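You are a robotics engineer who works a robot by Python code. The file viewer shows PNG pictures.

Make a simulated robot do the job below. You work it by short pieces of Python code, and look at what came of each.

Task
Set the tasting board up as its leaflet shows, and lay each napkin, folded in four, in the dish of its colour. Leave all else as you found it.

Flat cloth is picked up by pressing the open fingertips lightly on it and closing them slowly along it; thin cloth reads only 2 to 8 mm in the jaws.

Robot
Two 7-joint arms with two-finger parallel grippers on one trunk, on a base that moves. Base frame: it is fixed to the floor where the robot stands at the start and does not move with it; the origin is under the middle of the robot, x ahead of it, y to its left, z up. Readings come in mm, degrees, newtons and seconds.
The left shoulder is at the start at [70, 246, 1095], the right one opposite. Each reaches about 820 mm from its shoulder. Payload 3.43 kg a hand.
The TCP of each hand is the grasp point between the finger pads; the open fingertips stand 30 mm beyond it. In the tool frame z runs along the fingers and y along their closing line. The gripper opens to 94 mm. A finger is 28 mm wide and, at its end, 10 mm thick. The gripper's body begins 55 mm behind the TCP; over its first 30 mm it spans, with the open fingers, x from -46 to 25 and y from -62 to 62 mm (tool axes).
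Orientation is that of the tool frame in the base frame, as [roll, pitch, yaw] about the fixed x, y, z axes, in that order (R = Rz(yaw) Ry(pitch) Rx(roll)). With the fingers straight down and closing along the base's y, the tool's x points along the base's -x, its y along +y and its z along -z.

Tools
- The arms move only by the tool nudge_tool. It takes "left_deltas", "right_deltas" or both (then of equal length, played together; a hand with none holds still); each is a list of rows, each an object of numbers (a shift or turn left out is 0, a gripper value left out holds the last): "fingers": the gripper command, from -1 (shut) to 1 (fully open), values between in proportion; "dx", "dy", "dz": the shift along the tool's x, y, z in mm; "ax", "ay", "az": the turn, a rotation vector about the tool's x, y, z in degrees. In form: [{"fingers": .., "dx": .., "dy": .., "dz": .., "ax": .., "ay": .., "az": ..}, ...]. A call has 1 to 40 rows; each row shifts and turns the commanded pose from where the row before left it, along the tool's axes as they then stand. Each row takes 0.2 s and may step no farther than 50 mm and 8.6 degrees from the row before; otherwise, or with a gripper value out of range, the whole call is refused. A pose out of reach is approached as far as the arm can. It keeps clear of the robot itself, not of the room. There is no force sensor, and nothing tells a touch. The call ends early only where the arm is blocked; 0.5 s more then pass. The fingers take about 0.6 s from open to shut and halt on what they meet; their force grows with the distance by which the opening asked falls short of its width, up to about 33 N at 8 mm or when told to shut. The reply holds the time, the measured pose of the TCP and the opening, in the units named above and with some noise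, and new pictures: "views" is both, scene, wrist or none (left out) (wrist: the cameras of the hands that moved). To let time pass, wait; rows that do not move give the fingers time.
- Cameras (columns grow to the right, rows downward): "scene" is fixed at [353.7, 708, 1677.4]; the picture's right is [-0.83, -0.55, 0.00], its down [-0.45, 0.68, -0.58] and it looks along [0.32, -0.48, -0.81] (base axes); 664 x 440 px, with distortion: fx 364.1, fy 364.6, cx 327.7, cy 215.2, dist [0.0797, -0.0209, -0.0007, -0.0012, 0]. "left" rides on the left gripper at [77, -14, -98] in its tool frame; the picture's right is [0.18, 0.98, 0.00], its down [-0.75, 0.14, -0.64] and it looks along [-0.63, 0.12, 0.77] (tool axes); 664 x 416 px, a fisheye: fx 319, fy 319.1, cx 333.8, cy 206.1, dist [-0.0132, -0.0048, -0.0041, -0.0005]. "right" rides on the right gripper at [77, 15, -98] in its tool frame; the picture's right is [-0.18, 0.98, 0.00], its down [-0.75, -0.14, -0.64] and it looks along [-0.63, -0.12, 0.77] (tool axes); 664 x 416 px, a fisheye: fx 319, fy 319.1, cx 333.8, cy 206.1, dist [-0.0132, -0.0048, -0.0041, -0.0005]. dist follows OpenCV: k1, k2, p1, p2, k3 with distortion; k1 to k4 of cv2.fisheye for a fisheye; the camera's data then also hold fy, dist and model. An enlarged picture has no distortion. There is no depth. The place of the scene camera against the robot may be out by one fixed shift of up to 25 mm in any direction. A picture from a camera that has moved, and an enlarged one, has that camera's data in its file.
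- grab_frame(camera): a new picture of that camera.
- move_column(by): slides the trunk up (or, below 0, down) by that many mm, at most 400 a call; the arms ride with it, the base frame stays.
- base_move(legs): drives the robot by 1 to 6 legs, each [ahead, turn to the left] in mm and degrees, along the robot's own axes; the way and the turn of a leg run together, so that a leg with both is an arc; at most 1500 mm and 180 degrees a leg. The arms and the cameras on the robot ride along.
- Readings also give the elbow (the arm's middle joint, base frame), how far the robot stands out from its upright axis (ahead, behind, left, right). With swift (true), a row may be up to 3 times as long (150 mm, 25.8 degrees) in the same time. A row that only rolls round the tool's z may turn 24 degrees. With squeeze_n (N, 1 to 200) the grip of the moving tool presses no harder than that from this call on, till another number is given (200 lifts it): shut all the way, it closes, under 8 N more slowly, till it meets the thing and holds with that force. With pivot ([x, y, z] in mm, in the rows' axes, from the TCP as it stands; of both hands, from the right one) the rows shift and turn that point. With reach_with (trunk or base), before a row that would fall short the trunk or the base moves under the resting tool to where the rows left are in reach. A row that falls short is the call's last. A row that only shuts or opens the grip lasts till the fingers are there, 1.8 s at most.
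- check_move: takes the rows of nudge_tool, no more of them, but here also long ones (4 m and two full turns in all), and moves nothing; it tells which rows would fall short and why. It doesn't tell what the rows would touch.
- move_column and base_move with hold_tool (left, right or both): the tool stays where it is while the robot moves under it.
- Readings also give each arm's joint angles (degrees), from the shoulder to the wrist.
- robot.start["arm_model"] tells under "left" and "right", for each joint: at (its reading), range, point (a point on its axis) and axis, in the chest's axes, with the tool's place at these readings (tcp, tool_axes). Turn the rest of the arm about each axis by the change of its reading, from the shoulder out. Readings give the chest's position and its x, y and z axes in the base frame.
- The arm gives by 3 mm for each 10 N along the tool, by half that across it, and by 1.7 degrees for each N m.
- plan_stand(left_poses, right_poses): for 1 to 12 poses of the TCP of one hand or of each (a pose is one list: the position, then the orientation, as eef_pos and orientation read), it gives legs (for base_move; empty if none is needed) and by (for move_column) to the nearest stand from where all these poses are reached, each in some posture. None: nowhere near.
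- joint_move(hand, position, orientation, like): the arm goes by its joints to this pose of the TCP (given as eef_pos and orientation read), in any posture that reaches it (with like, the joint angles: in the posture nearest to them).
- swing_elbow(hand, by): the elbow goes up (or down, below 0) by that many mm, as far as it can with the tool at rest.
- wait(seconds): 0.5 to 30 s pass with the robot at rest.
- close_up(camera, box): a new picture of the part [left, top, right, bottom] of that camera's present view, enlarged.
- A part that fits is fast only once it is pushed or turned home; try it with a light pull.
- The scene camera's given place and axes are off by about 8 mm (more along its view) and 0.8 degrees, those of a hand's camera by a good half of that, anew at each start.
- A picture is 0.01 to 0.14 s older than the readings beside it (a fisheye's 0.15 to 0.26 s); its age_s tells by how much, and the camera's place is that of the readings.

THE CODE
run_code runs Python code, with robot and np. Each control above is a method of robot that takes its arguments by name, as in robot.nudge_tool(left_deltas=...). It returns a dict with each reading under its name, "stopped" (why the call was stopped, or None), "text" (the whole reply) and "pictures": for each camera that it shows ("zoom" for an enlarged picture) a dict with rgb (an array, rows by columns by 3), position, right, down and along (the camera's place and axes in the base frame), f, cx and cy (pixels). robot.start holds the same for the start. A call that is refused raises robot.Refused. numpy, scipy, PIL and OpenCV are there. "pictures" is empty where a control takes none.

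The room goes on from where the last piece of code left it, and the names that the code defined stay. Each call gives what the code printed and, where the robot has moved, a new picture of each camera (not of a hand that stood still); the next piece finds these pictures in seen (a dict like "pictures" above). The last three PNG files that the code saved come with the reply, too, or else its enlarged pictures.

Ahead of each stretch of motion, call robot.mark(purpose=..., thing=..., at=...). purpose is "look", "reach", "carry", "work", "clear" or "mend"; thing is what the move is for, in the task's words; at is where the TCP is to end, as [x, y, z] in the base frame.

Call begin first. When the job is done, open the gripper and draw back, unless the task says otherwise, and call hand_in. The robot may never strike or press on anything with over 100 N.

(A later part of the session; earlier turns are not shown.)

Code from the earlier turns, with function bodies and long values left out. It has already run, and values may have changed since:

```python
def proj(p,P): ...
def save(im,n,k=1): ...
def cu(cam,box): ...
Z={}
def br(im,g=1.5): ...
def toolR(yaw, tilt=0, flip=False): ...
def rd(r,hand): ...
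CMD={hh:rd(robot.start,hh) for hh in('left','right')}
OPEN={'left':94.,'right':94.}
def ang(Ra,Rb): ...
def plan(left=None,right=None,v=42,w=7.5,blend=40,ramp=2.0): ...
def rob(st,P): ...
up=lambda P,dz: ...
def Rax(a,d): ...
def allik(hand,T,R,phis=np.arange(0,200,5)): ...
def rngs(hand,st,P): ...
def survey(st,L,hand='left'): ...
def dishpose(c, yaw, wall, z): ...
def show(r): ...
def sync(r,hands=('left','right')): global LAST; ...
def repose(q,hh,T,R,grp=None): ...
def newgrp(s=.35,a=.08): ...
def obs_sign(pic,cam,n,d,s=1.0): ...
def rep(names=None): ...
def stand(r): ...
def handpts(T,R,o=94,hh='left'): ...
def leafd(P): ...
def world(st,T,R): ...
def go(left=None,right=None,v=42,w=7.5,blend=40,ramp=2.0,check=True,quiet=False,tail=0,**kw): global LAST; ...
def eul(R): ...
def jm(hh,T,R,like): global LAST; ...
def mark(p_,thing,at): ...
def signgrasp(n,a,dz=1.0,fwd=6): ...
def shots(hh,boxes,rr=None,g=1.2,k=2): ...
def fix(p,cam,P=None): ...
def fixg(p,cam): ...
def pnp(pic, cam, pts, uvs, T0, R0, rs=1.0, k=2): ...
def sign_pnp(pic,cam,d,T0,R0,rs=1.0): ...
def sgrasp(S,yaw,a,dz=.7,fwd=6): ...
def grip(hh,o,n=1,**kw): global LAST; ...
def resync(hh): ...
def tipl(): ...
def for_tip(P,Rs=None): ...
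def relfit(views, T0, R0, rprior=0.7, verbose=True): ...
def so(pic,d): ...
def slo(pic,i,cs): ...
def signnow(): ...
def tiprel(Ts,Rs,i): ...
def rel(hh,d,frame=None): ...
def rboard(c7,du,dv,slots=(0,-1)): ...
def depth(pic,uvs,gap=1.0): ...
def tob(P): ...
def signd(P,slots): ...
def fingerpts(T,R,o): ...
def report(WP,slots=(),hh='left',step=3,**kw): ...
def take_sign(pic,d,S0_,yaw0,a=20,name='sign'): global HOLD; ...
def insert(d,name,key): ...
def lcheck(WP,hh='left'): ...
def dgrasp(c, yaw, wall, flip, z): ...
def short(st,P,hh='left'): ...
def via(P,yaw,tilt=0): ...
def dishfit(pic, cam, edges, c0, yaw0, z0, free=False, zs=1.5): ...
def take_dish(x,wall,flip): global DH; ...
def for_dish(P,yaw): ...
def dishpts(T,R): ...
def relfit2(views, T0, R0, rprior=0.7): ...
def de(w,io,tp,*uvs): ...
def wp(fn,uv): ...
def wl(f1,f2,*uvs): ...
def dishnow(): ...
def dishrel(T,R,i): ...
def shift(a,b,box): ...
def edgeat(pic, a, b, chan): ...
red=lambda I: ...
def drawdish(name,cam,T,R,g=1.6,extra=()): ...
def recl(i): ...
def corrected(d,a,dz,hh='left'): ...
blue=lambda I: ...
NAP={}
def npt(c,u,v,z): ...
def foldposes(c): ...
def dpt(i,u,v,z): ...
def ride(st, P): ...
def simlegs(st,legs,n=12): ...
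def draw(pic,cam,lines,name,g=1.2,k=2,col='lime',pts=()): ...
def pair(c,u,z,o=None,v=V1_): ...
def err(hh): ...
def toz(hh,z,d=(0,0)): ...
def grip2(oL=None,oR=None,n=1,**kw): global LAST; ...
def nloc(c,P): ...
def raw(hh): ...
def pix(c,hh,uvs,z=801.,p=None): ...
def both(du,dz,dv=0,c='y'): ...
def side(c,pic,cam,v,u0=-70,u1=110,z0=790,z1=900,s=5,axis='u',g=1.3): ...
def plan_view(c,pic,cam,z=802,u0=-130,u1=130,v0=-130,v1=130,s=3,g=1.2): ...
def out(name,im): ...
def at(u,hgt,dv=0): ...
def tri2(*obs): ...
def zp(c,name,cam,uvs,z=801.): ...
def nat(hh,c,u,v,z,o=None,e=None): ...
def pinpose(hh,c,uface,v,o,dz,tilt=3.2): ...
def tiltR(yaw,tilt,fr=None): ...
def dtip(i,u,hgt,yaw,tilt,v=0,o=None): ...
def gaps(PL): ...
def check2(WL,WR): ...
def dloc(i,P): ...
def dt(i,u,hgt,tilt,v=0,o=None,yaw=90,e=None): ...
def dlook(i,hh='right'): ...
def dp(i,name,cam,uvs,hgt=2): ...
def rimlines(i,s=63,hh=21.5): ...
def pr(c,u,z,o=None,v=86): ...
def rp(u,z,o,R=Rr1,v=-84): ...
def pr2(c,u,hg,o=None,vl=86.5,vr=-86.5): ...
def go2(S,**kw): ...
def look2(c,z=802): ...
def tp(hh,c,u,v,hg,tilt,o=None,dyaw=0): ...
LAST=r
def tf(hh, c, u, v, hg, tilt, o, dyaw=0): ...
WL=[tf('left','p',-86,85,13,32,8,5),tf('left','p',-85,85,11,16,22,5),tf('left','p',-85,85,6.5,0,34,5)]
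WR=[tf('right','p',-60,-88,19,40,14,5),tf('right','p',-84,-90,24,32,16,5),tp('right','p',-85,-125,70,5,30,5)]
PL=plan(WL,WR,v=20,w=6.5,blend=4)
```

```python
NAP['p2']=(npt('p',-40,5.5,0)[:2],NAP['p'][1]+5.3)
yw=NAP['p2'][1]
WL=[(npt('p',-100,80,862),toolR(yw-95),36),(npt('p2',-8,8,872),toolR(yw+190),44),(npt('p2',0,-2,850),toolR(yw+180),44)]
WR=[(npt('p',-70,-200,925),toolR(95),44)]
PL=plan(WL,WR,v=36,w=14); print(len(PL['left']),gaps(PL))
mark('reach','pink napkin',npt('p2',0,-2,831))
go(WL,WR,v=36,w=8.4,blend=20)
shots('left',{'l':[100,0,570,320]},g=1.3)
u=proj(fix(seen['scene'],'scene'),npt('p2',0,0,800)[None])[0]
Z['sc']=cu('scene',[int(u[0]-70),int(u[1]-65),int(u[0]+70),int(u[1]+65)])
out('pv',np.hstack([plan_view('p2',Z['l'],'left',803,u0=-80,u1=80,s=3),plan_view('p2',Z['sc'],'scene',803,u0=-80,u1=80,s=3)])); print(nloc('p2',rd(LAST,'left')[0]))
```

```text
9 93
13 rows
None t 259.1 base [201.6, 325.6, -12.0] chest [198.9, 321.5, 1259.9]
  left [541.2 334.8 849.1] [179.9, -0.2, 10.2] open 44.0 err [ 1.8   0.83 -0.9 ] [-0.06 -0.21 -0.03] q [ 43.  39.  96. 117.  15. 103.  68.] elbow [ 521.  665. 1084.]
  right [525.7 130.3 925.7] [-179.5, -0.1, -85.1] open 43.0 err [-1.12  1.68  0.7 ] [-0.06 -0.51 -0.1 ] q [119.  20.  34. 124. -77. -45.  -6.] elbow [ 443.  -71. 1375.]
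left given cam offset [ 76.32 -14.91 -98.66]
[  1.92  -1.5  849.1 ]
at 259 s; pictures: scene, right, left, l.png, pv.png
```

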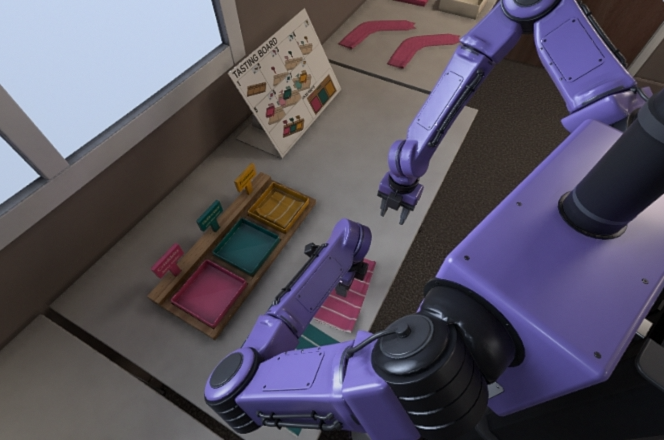

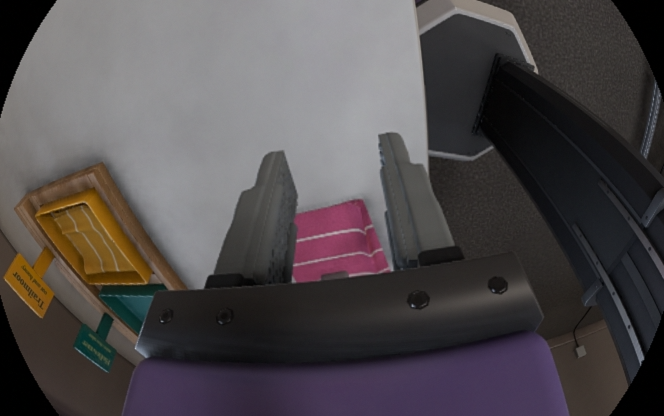

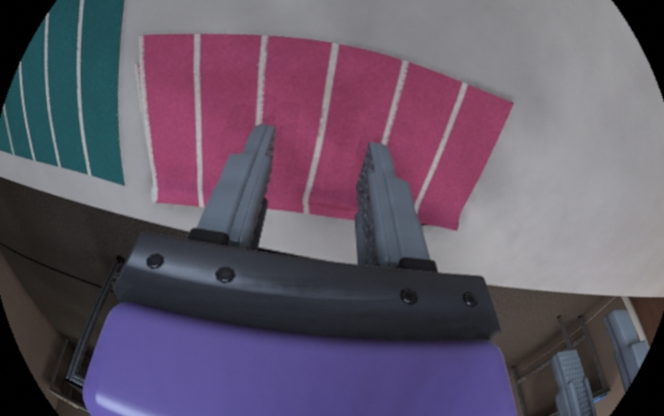

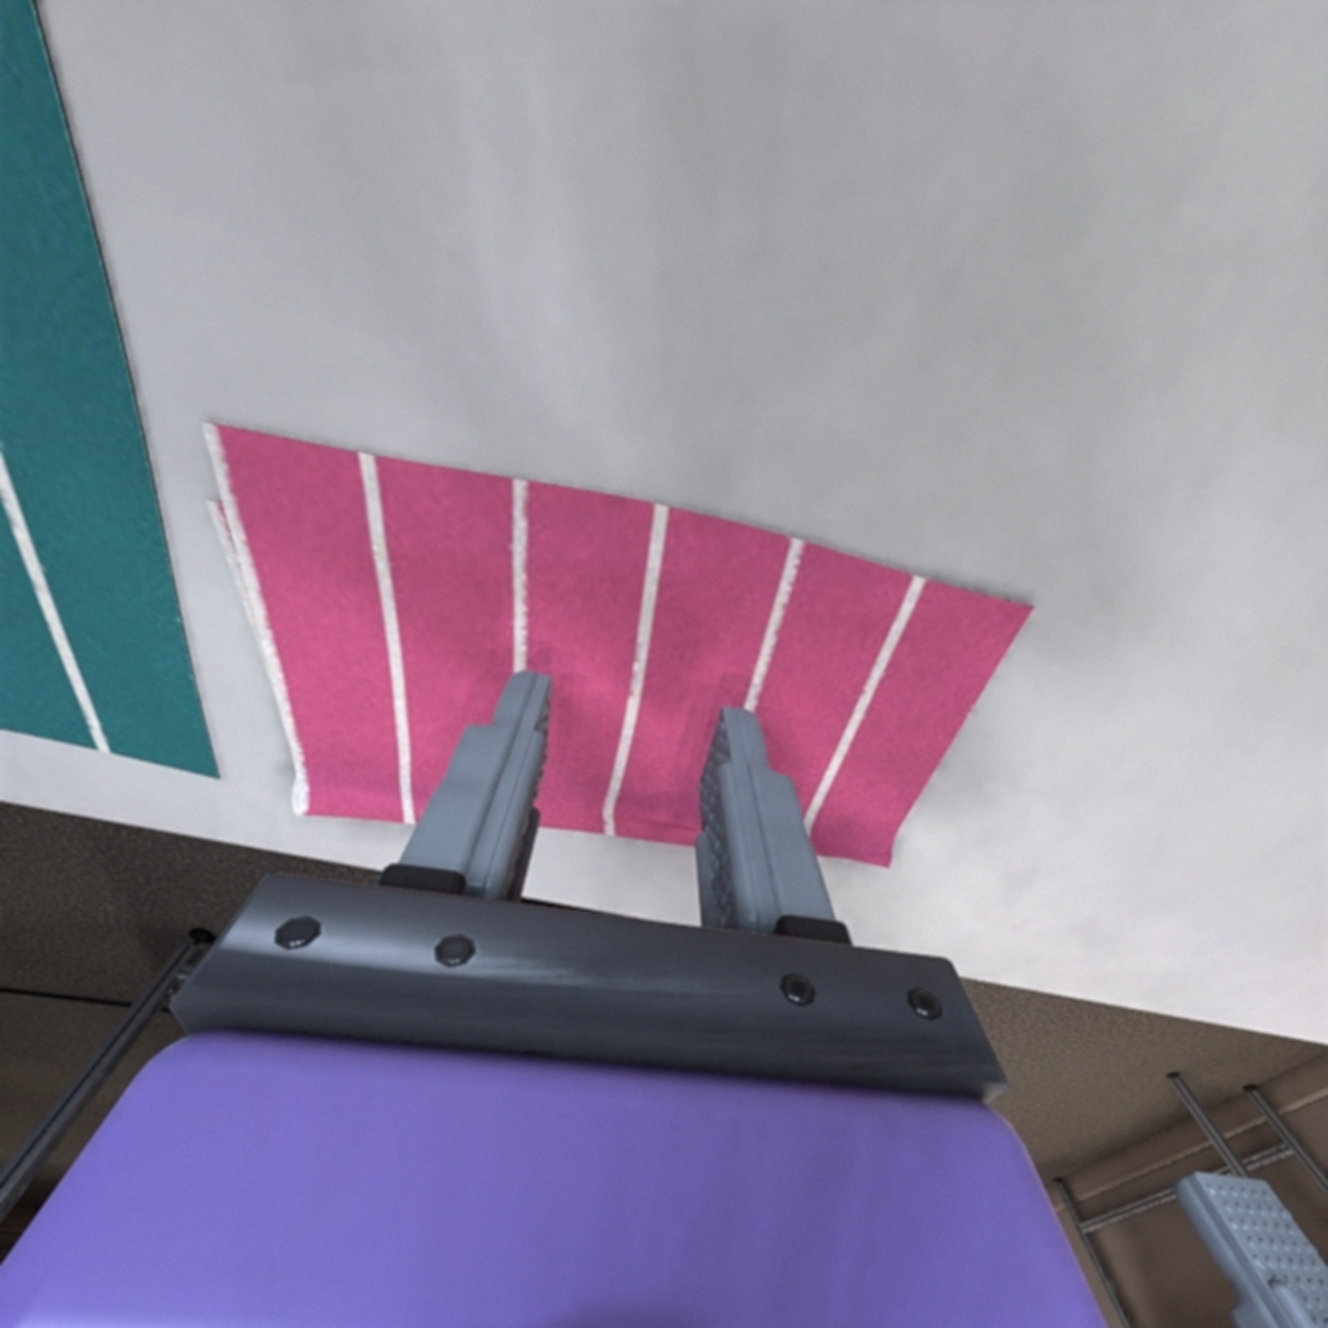

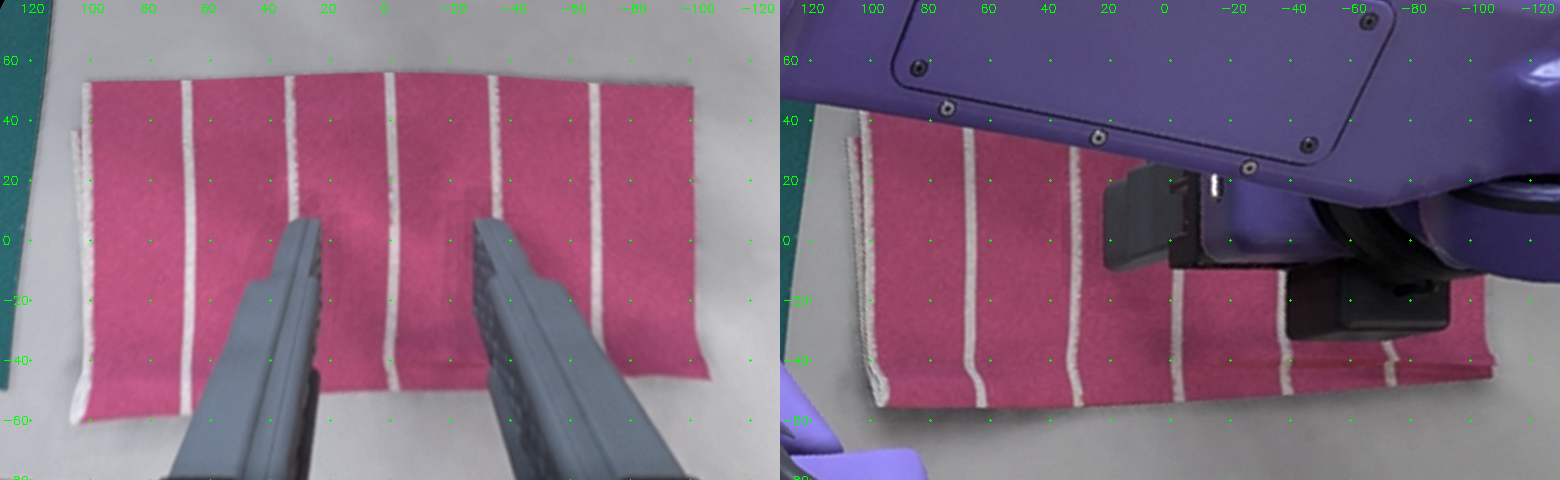

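```python
go(left=[nat('left','p2',1.5,-1.5,827.3)],v=9)
print(nloc('p2',rd(LAST,'left')[0]))
```

```text
5 rows
None t 260.5 base [201.6, 325.5, -12.0] chest [195.8, 321.5, 1260.3]
  left [537.8 333.2 832.3] [179.9, -0.3, 10.3] open 44.1 err [-1.18 -0.69  4.1 ] [-0.04 -0.31  0.07] q [ 41.  38.  97. 114.  13. 102.  68.] elbow [ 511.  663. 1075.]
  right [524.4 129.8 926.2] [-179.4, -0.2, -85.1] open 43.0 err [-2.42  1.18  1.2 ] [-0.15 -0.62 -0.1 ] q [119.  20.  34. 124. -77. -45.  -6.] elbow [ 443.  -71. 1375.]
[ -1.71  -2.47 832.3 ]
at 260 s; pictures: scene, left
```

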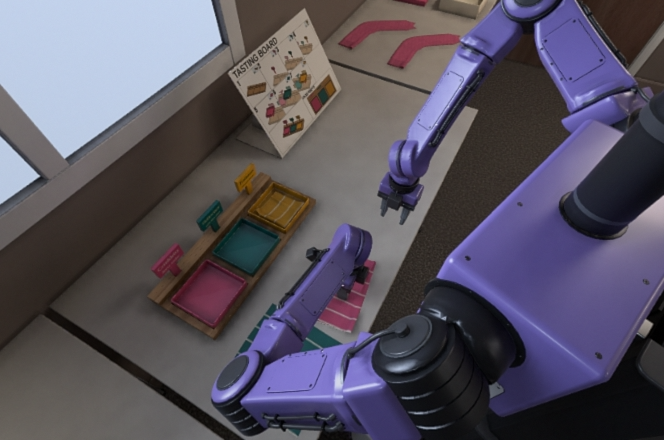

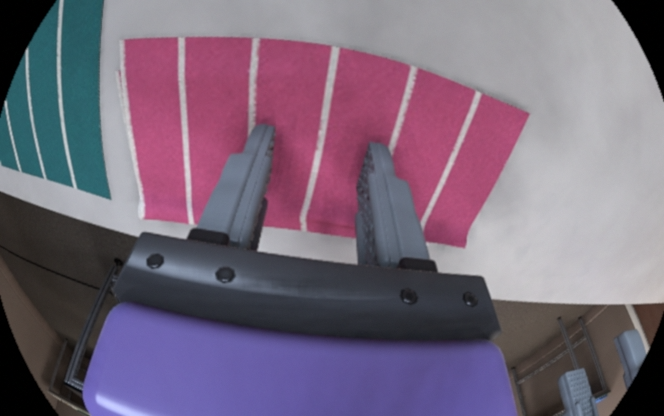

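```python
def pinch(hands,n=6,ease=0.15):
    global LAST
    rows={hh+'_deltas':[dict(fingers=float(max(-1,OPEN[hh]*(1-(k+1)/n)/47-1)),dz=-ease) for k in range(n)] for hh in hands}
    r=robot.nudge_tool(**rows); LAST=r
    for hh in hands: CMD[hh]=(CMD[hh][0]-CMD[hh][1][:,2]*ease*n,CMD[hh][1]); OPEN[hh]=0.
    show(r)
pinch(['left'])
shots('left',{'l':[100,0,570,320]},g=1.3)
out('pv',plan_view('p2',Z['l'],'left',802,u0=-80,u1=80,s=4)); print(nloc('p2',rd(LAST,'left')[0]))
```

```text
None t 266.8 base [201.6, 325.5, -12.0] chest [196.3, 321.3, 1260.1]
  left [537.7 332.9 832.4] [179.8, -0.3, 10.2] open 8.5 err [-1.28 -0.99  3.3 ] [-0.14 -0.33 -0.03] q [ 41.  38.  96. 115.  13. 101.  68.] elbow [ 511.  663. 1075.]
  right [524.7 129.6 926.1] [-179.4, -0.1, -85.1] open 43.0 err [-2.12  0.98  1.1 ] [-0.05 -0.61 -0.1 ] q [119.  20.  34. 124. -77. -45.  -6.] elbow [ 443.  -71. 1375.]
left given cam offset [ 74.97 -14.81 -97.66]
[ -1.86  -2.75 832.4 ]
at 267 s; pictures: scene, left, l.png, pv.png
```

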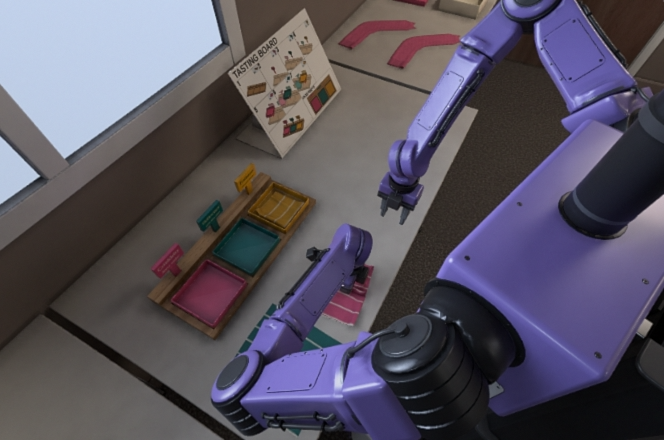

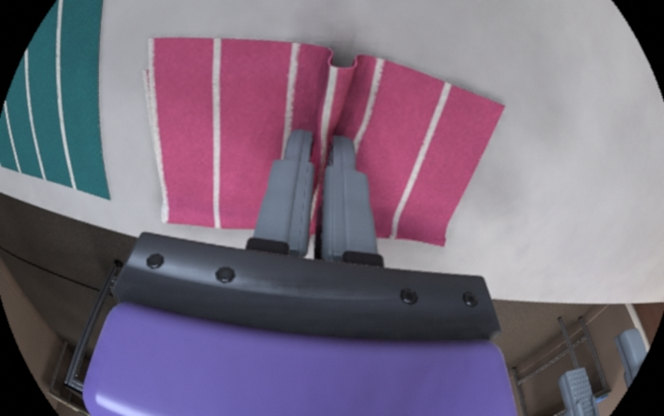

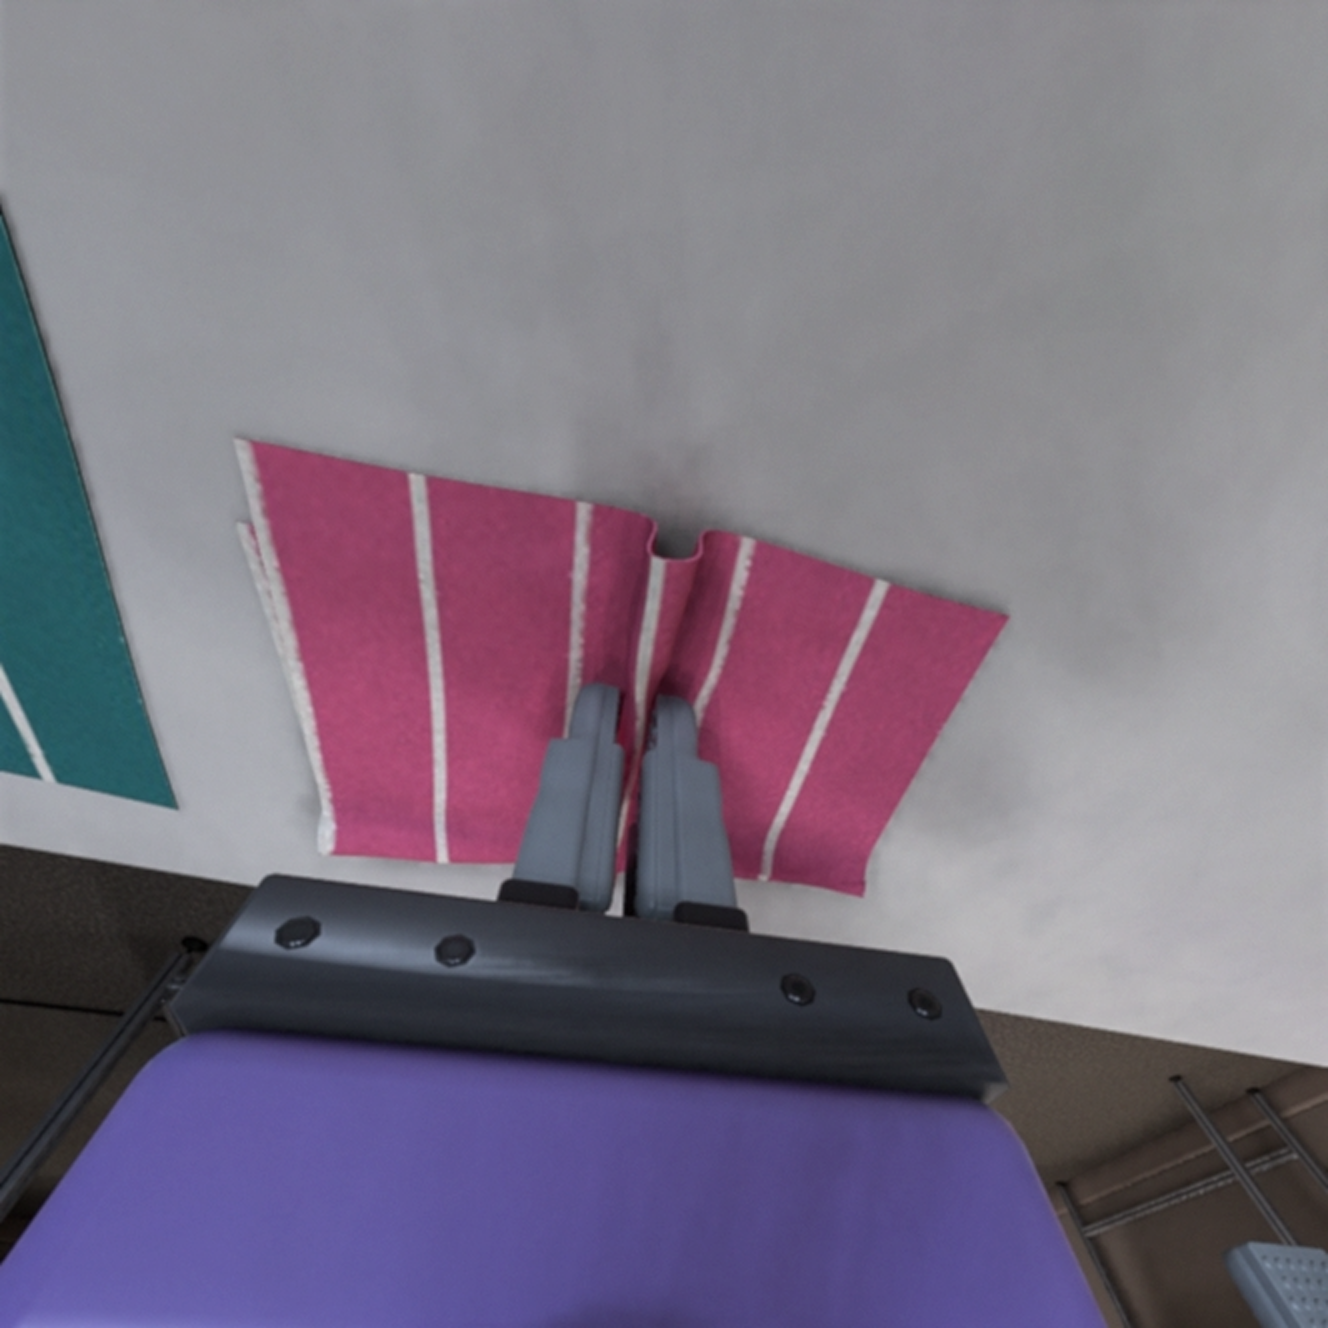

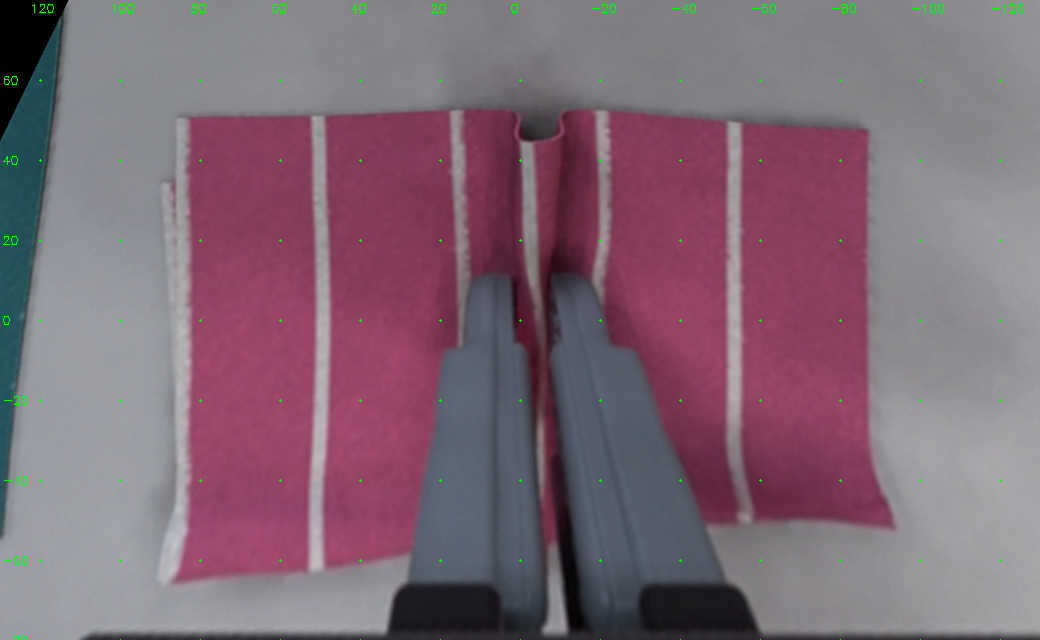

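```python
eL=np.array([0.5,0.,-0.5])
def dl(u,hg,tilt,v=-1,o=None): return dt(1,u,hg,tilt,v,o,yaw=-90,e=eL)
T,R=CMD['left']; yw=NAP['p2'][1]
mark('carry','pink napkin',dl(68,92,29)[0])
go(left=[(T+[0,0,7],R)],v=2.5)
W=[(T+[0,0,90],R),(T+[30,20,150],toolR(yw+195)),dl(-10,142,20),dl(66,130,29),dl(69,114,29)]
report(W,slots=(-1,0,1),hh='left',v=30,blend=30,step=2)
print(lcheck([dl(69,114,29),dl(68,92,29),dl(36,73,27),dl(-35,9,14)],'left'))
```

```text
5 rows
None t 268.4 base [201.6, 325.6, -12.0] chest [199.2, 321.9, 1259.3]
  left [539.2 334.1 836.2] [179.9, -0.3, 10.2] open 8.2 err [0.22 0.21 0.1 ] [-0.05 -0.31 -0.03] q [ 42.  38.  97. 115.  14. 102.  68.] elbow [ 512.  663. 1078.]
  right [526.2 129.8 924.6] [-179.5, -0.1, -85.1] open 43.0 err [-0.62  1.18 -0.4 ] [-0.06 -0.51 -0.1 ] q [119.  20.  34. 124. -77. -45.  -6.] elbow [ 443.  -71. 1375.]
19 every row is in reach
   [539. 334. 847.] leaf 460 low 817 signs 289.6
   [540. 334. 902.] leaf 474 low 872 signs 302.7
   [558. 347. 957.] leaf 483 low 927 signs 310.1
   [597. 378. 980.] leaf 482 low 949 signs 297.5
   [642. 416. 981.] leaf 482 low 949 signs 253.0
   [688. 455. 982.] leaf 472 low 950 signs 208.3
   [733. 493. 983.] leaf 475 low 951 signs 159.0
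   [779. 531. 984.] leaf 488 low 951 signs 113.4
   [836. 544. 975.] leaf 478 low 943 signs 57.6
   [861. 546. 955.] leaf 469 low 923 signs 25.2
every row is in reach
at 268 s; pictures: scene, left
```

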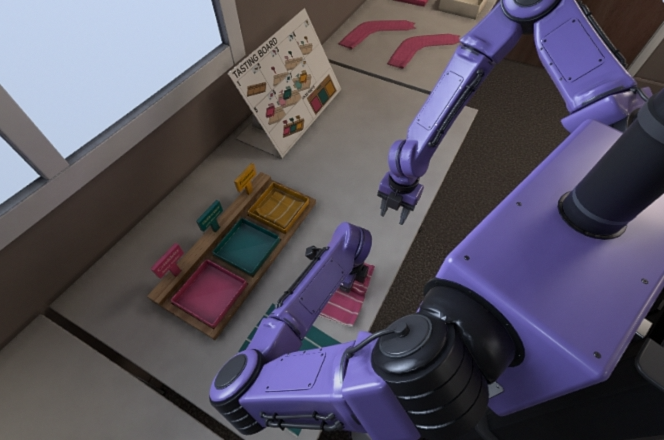

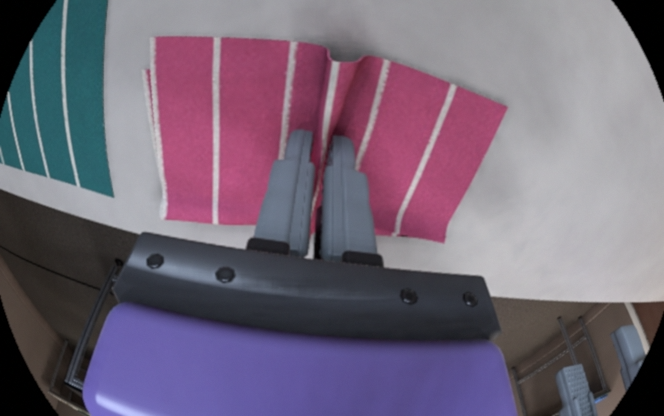

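```python
shots('left',{'l':[260,30,400,200]},g=1.4)
```

```text
left given cam offset [ 75.41 -13.99 -98.73]
at 268 s; pictures: l.png
```

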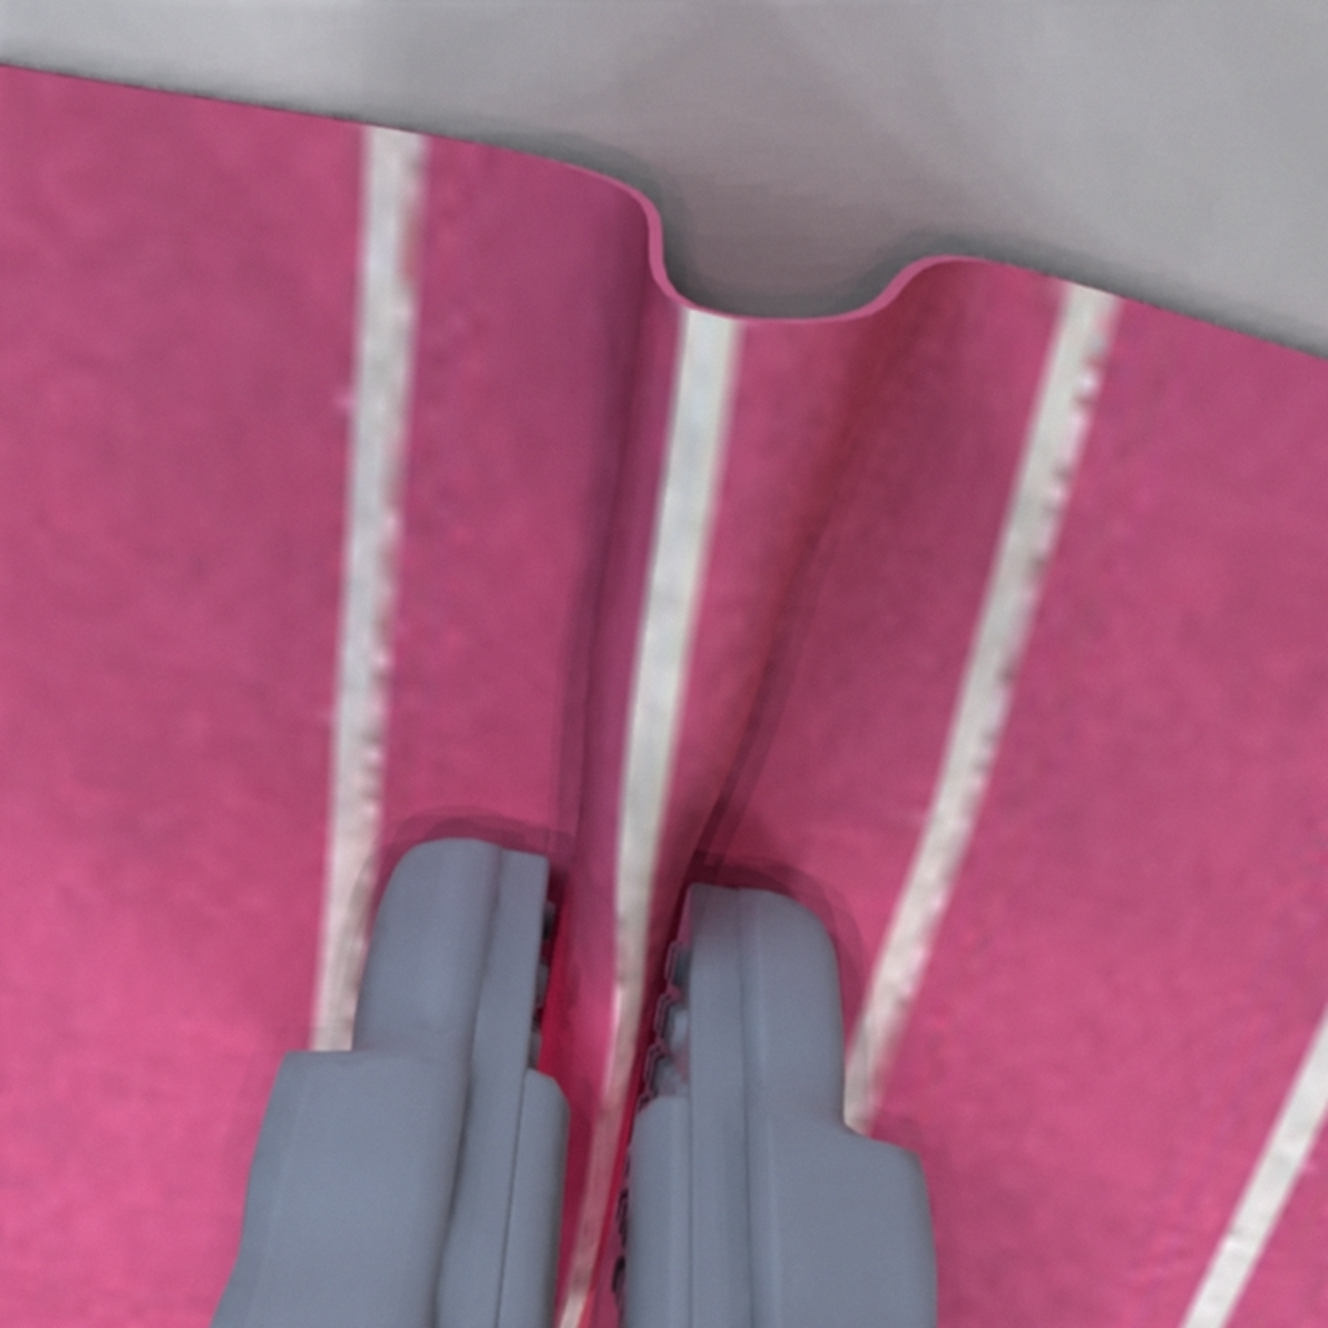

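```python
go(left=W[:2],v=28,blend=30)
shots('left',{'l':[160,0,500,290]},g=1.4)
u=proj(fix(seen['scene'],'scene'),rd(LAST,'left')[0][None]-[0,0,70])[0]
Z['sc']=cu('scene',[int(u[0]-60),int(u[1]-50),int(u[0]+60),int(u[1]+50)]); save(br(Z['sc']['rgb'],1.4),'sc.png',2)
shots('right',{'r':[230,170,480,330]},g=1.4)
```

```text
8 rows
None t 270.7 base [201.6, 325.6, -12.0] chest [199.3, 321.8, 1259.5]
  left [567.  355.3 980. ] [-179.9, -0.2, 25.3] open 0.0 err [-1.98  1.41  0.9 ] [ 0.18 -0.14  0.07] q [ 54.  44. 108. 128.  23. 122.  73.] elbow [ 539.  687. 1135.]
  right [526.2 129.7 924.4] [-179.5, -0.1, -85.1] open 43.0 err [-0.62  1.08 -0.6 ] [-0.06 -0.51 -0.1 ] q [119.  20.  34. 124. -77. -45.  -6.] elbow [ 443.  -71. 1375.]
left given cam offset [ 75.45 -14.22 -98.11]
right given cam offset [ 76.52  14.73 -96.9 ]
at 271 s; pictures: scene, left, l.png, sc.png, r.png
```

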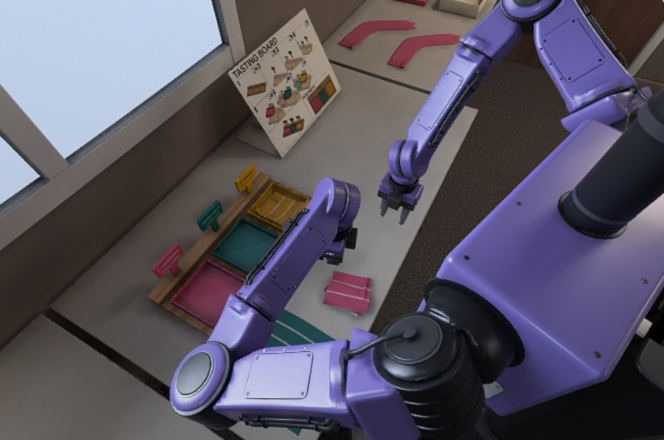

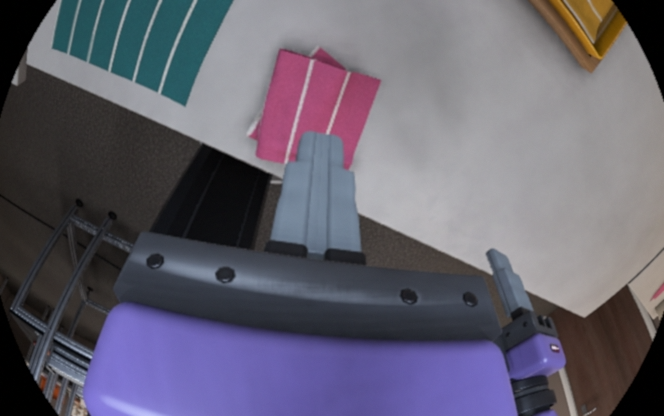

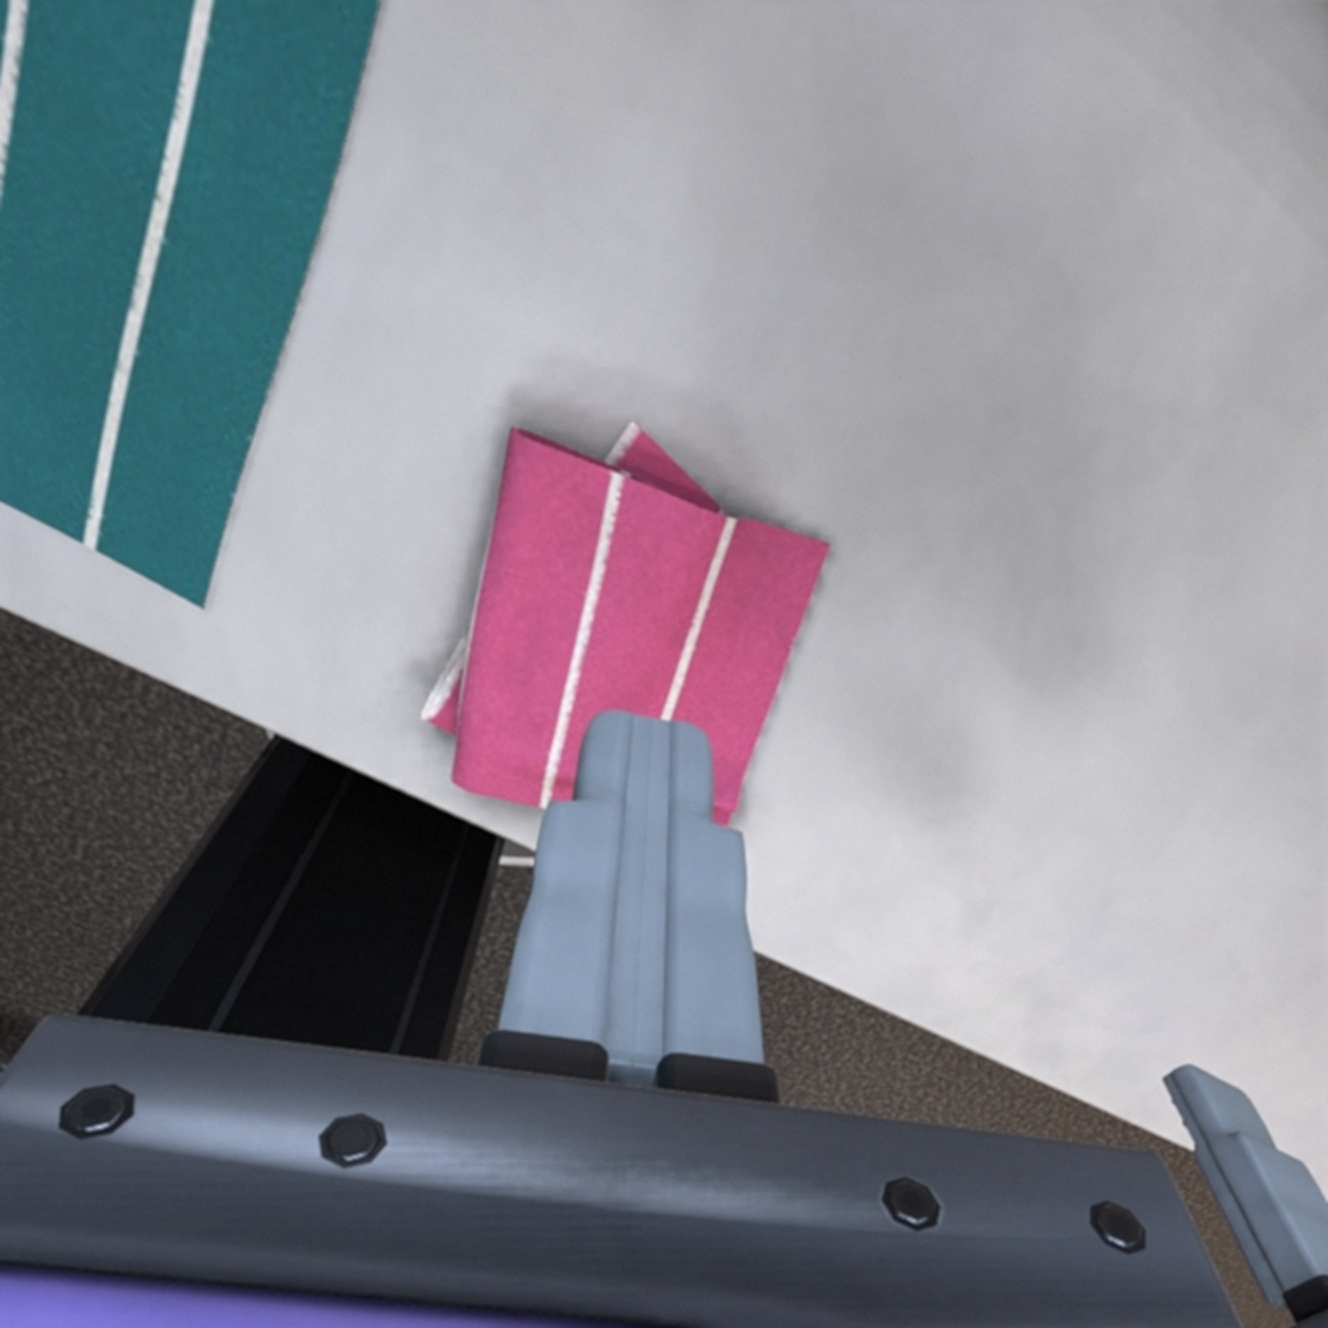

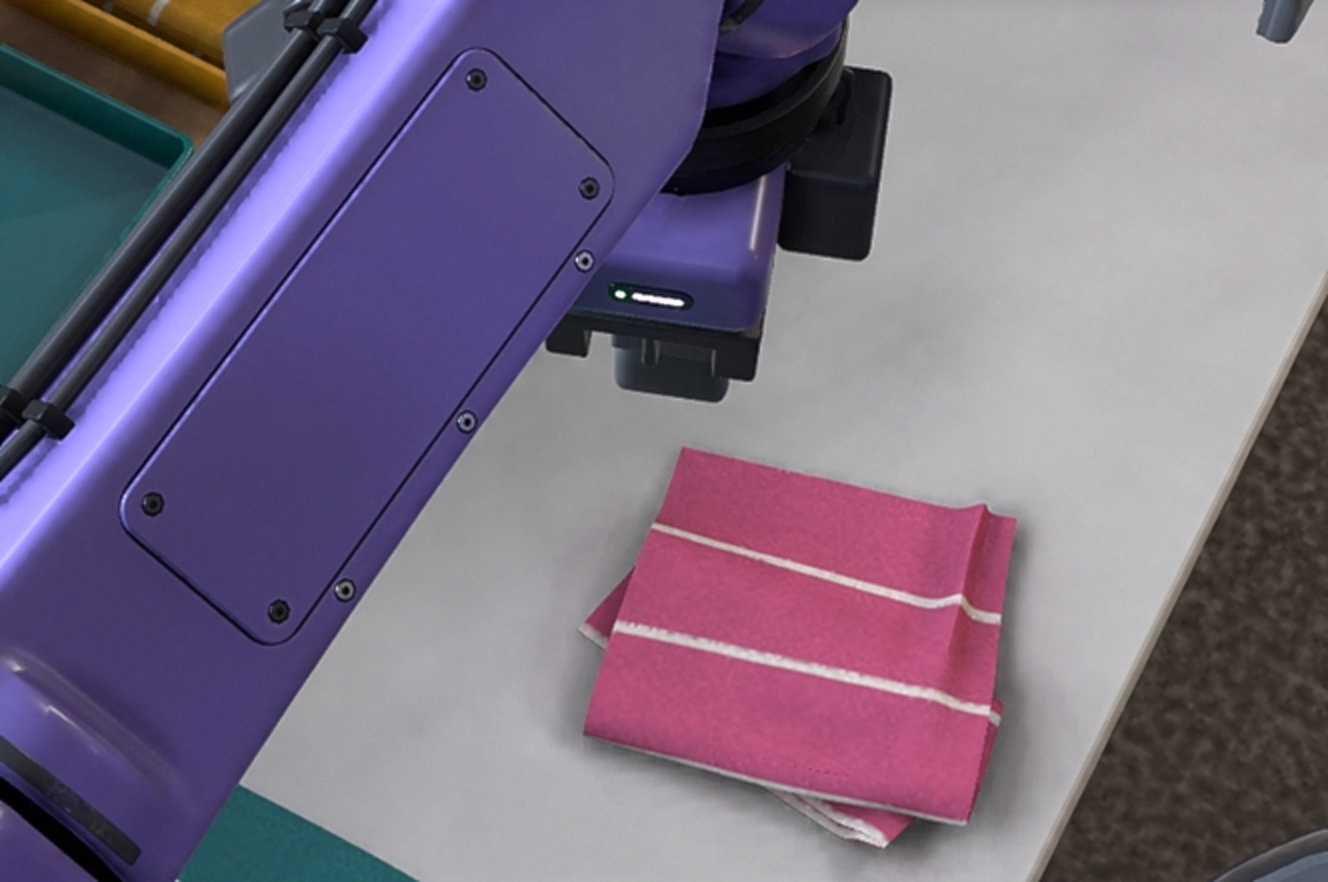

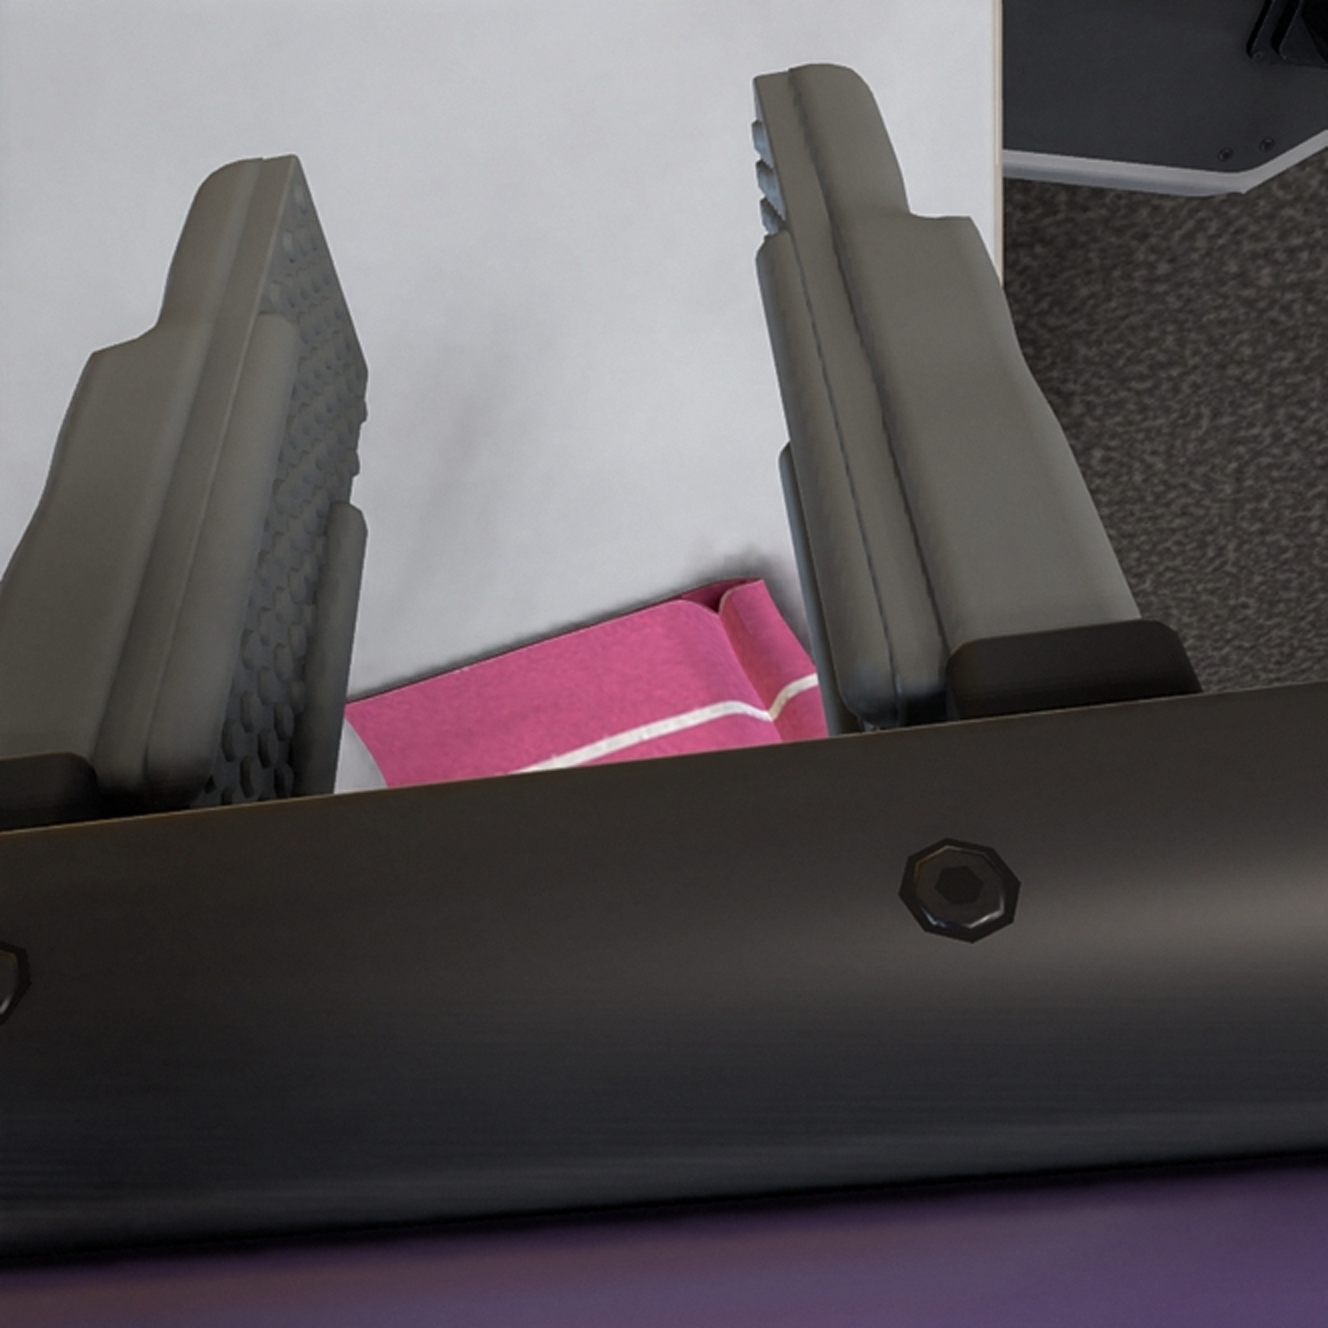

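```python
shots('left',{'l':[230,30,400,200]},g=1.4)
Z['sc']=cu('scene',[312,258,384,326]); save(br(Z['sc']['rgb'],1.4),'sc.png',2)
out('pv',np.hstack([plan_view('p2',Z['l'],'left',803,u0=-80,u1=80,v0=-90,v1=80,s=4.5),plan_view('p2',Z['sc'],'scene',803,u0=-80,u1=80,v0=-90,v1=80,s=4.5)]))
```

```text
left given cam offset [ 75.45 -14.22 -98.11]
at 271 s; pictures: l.png, sc.png, pv.png
```

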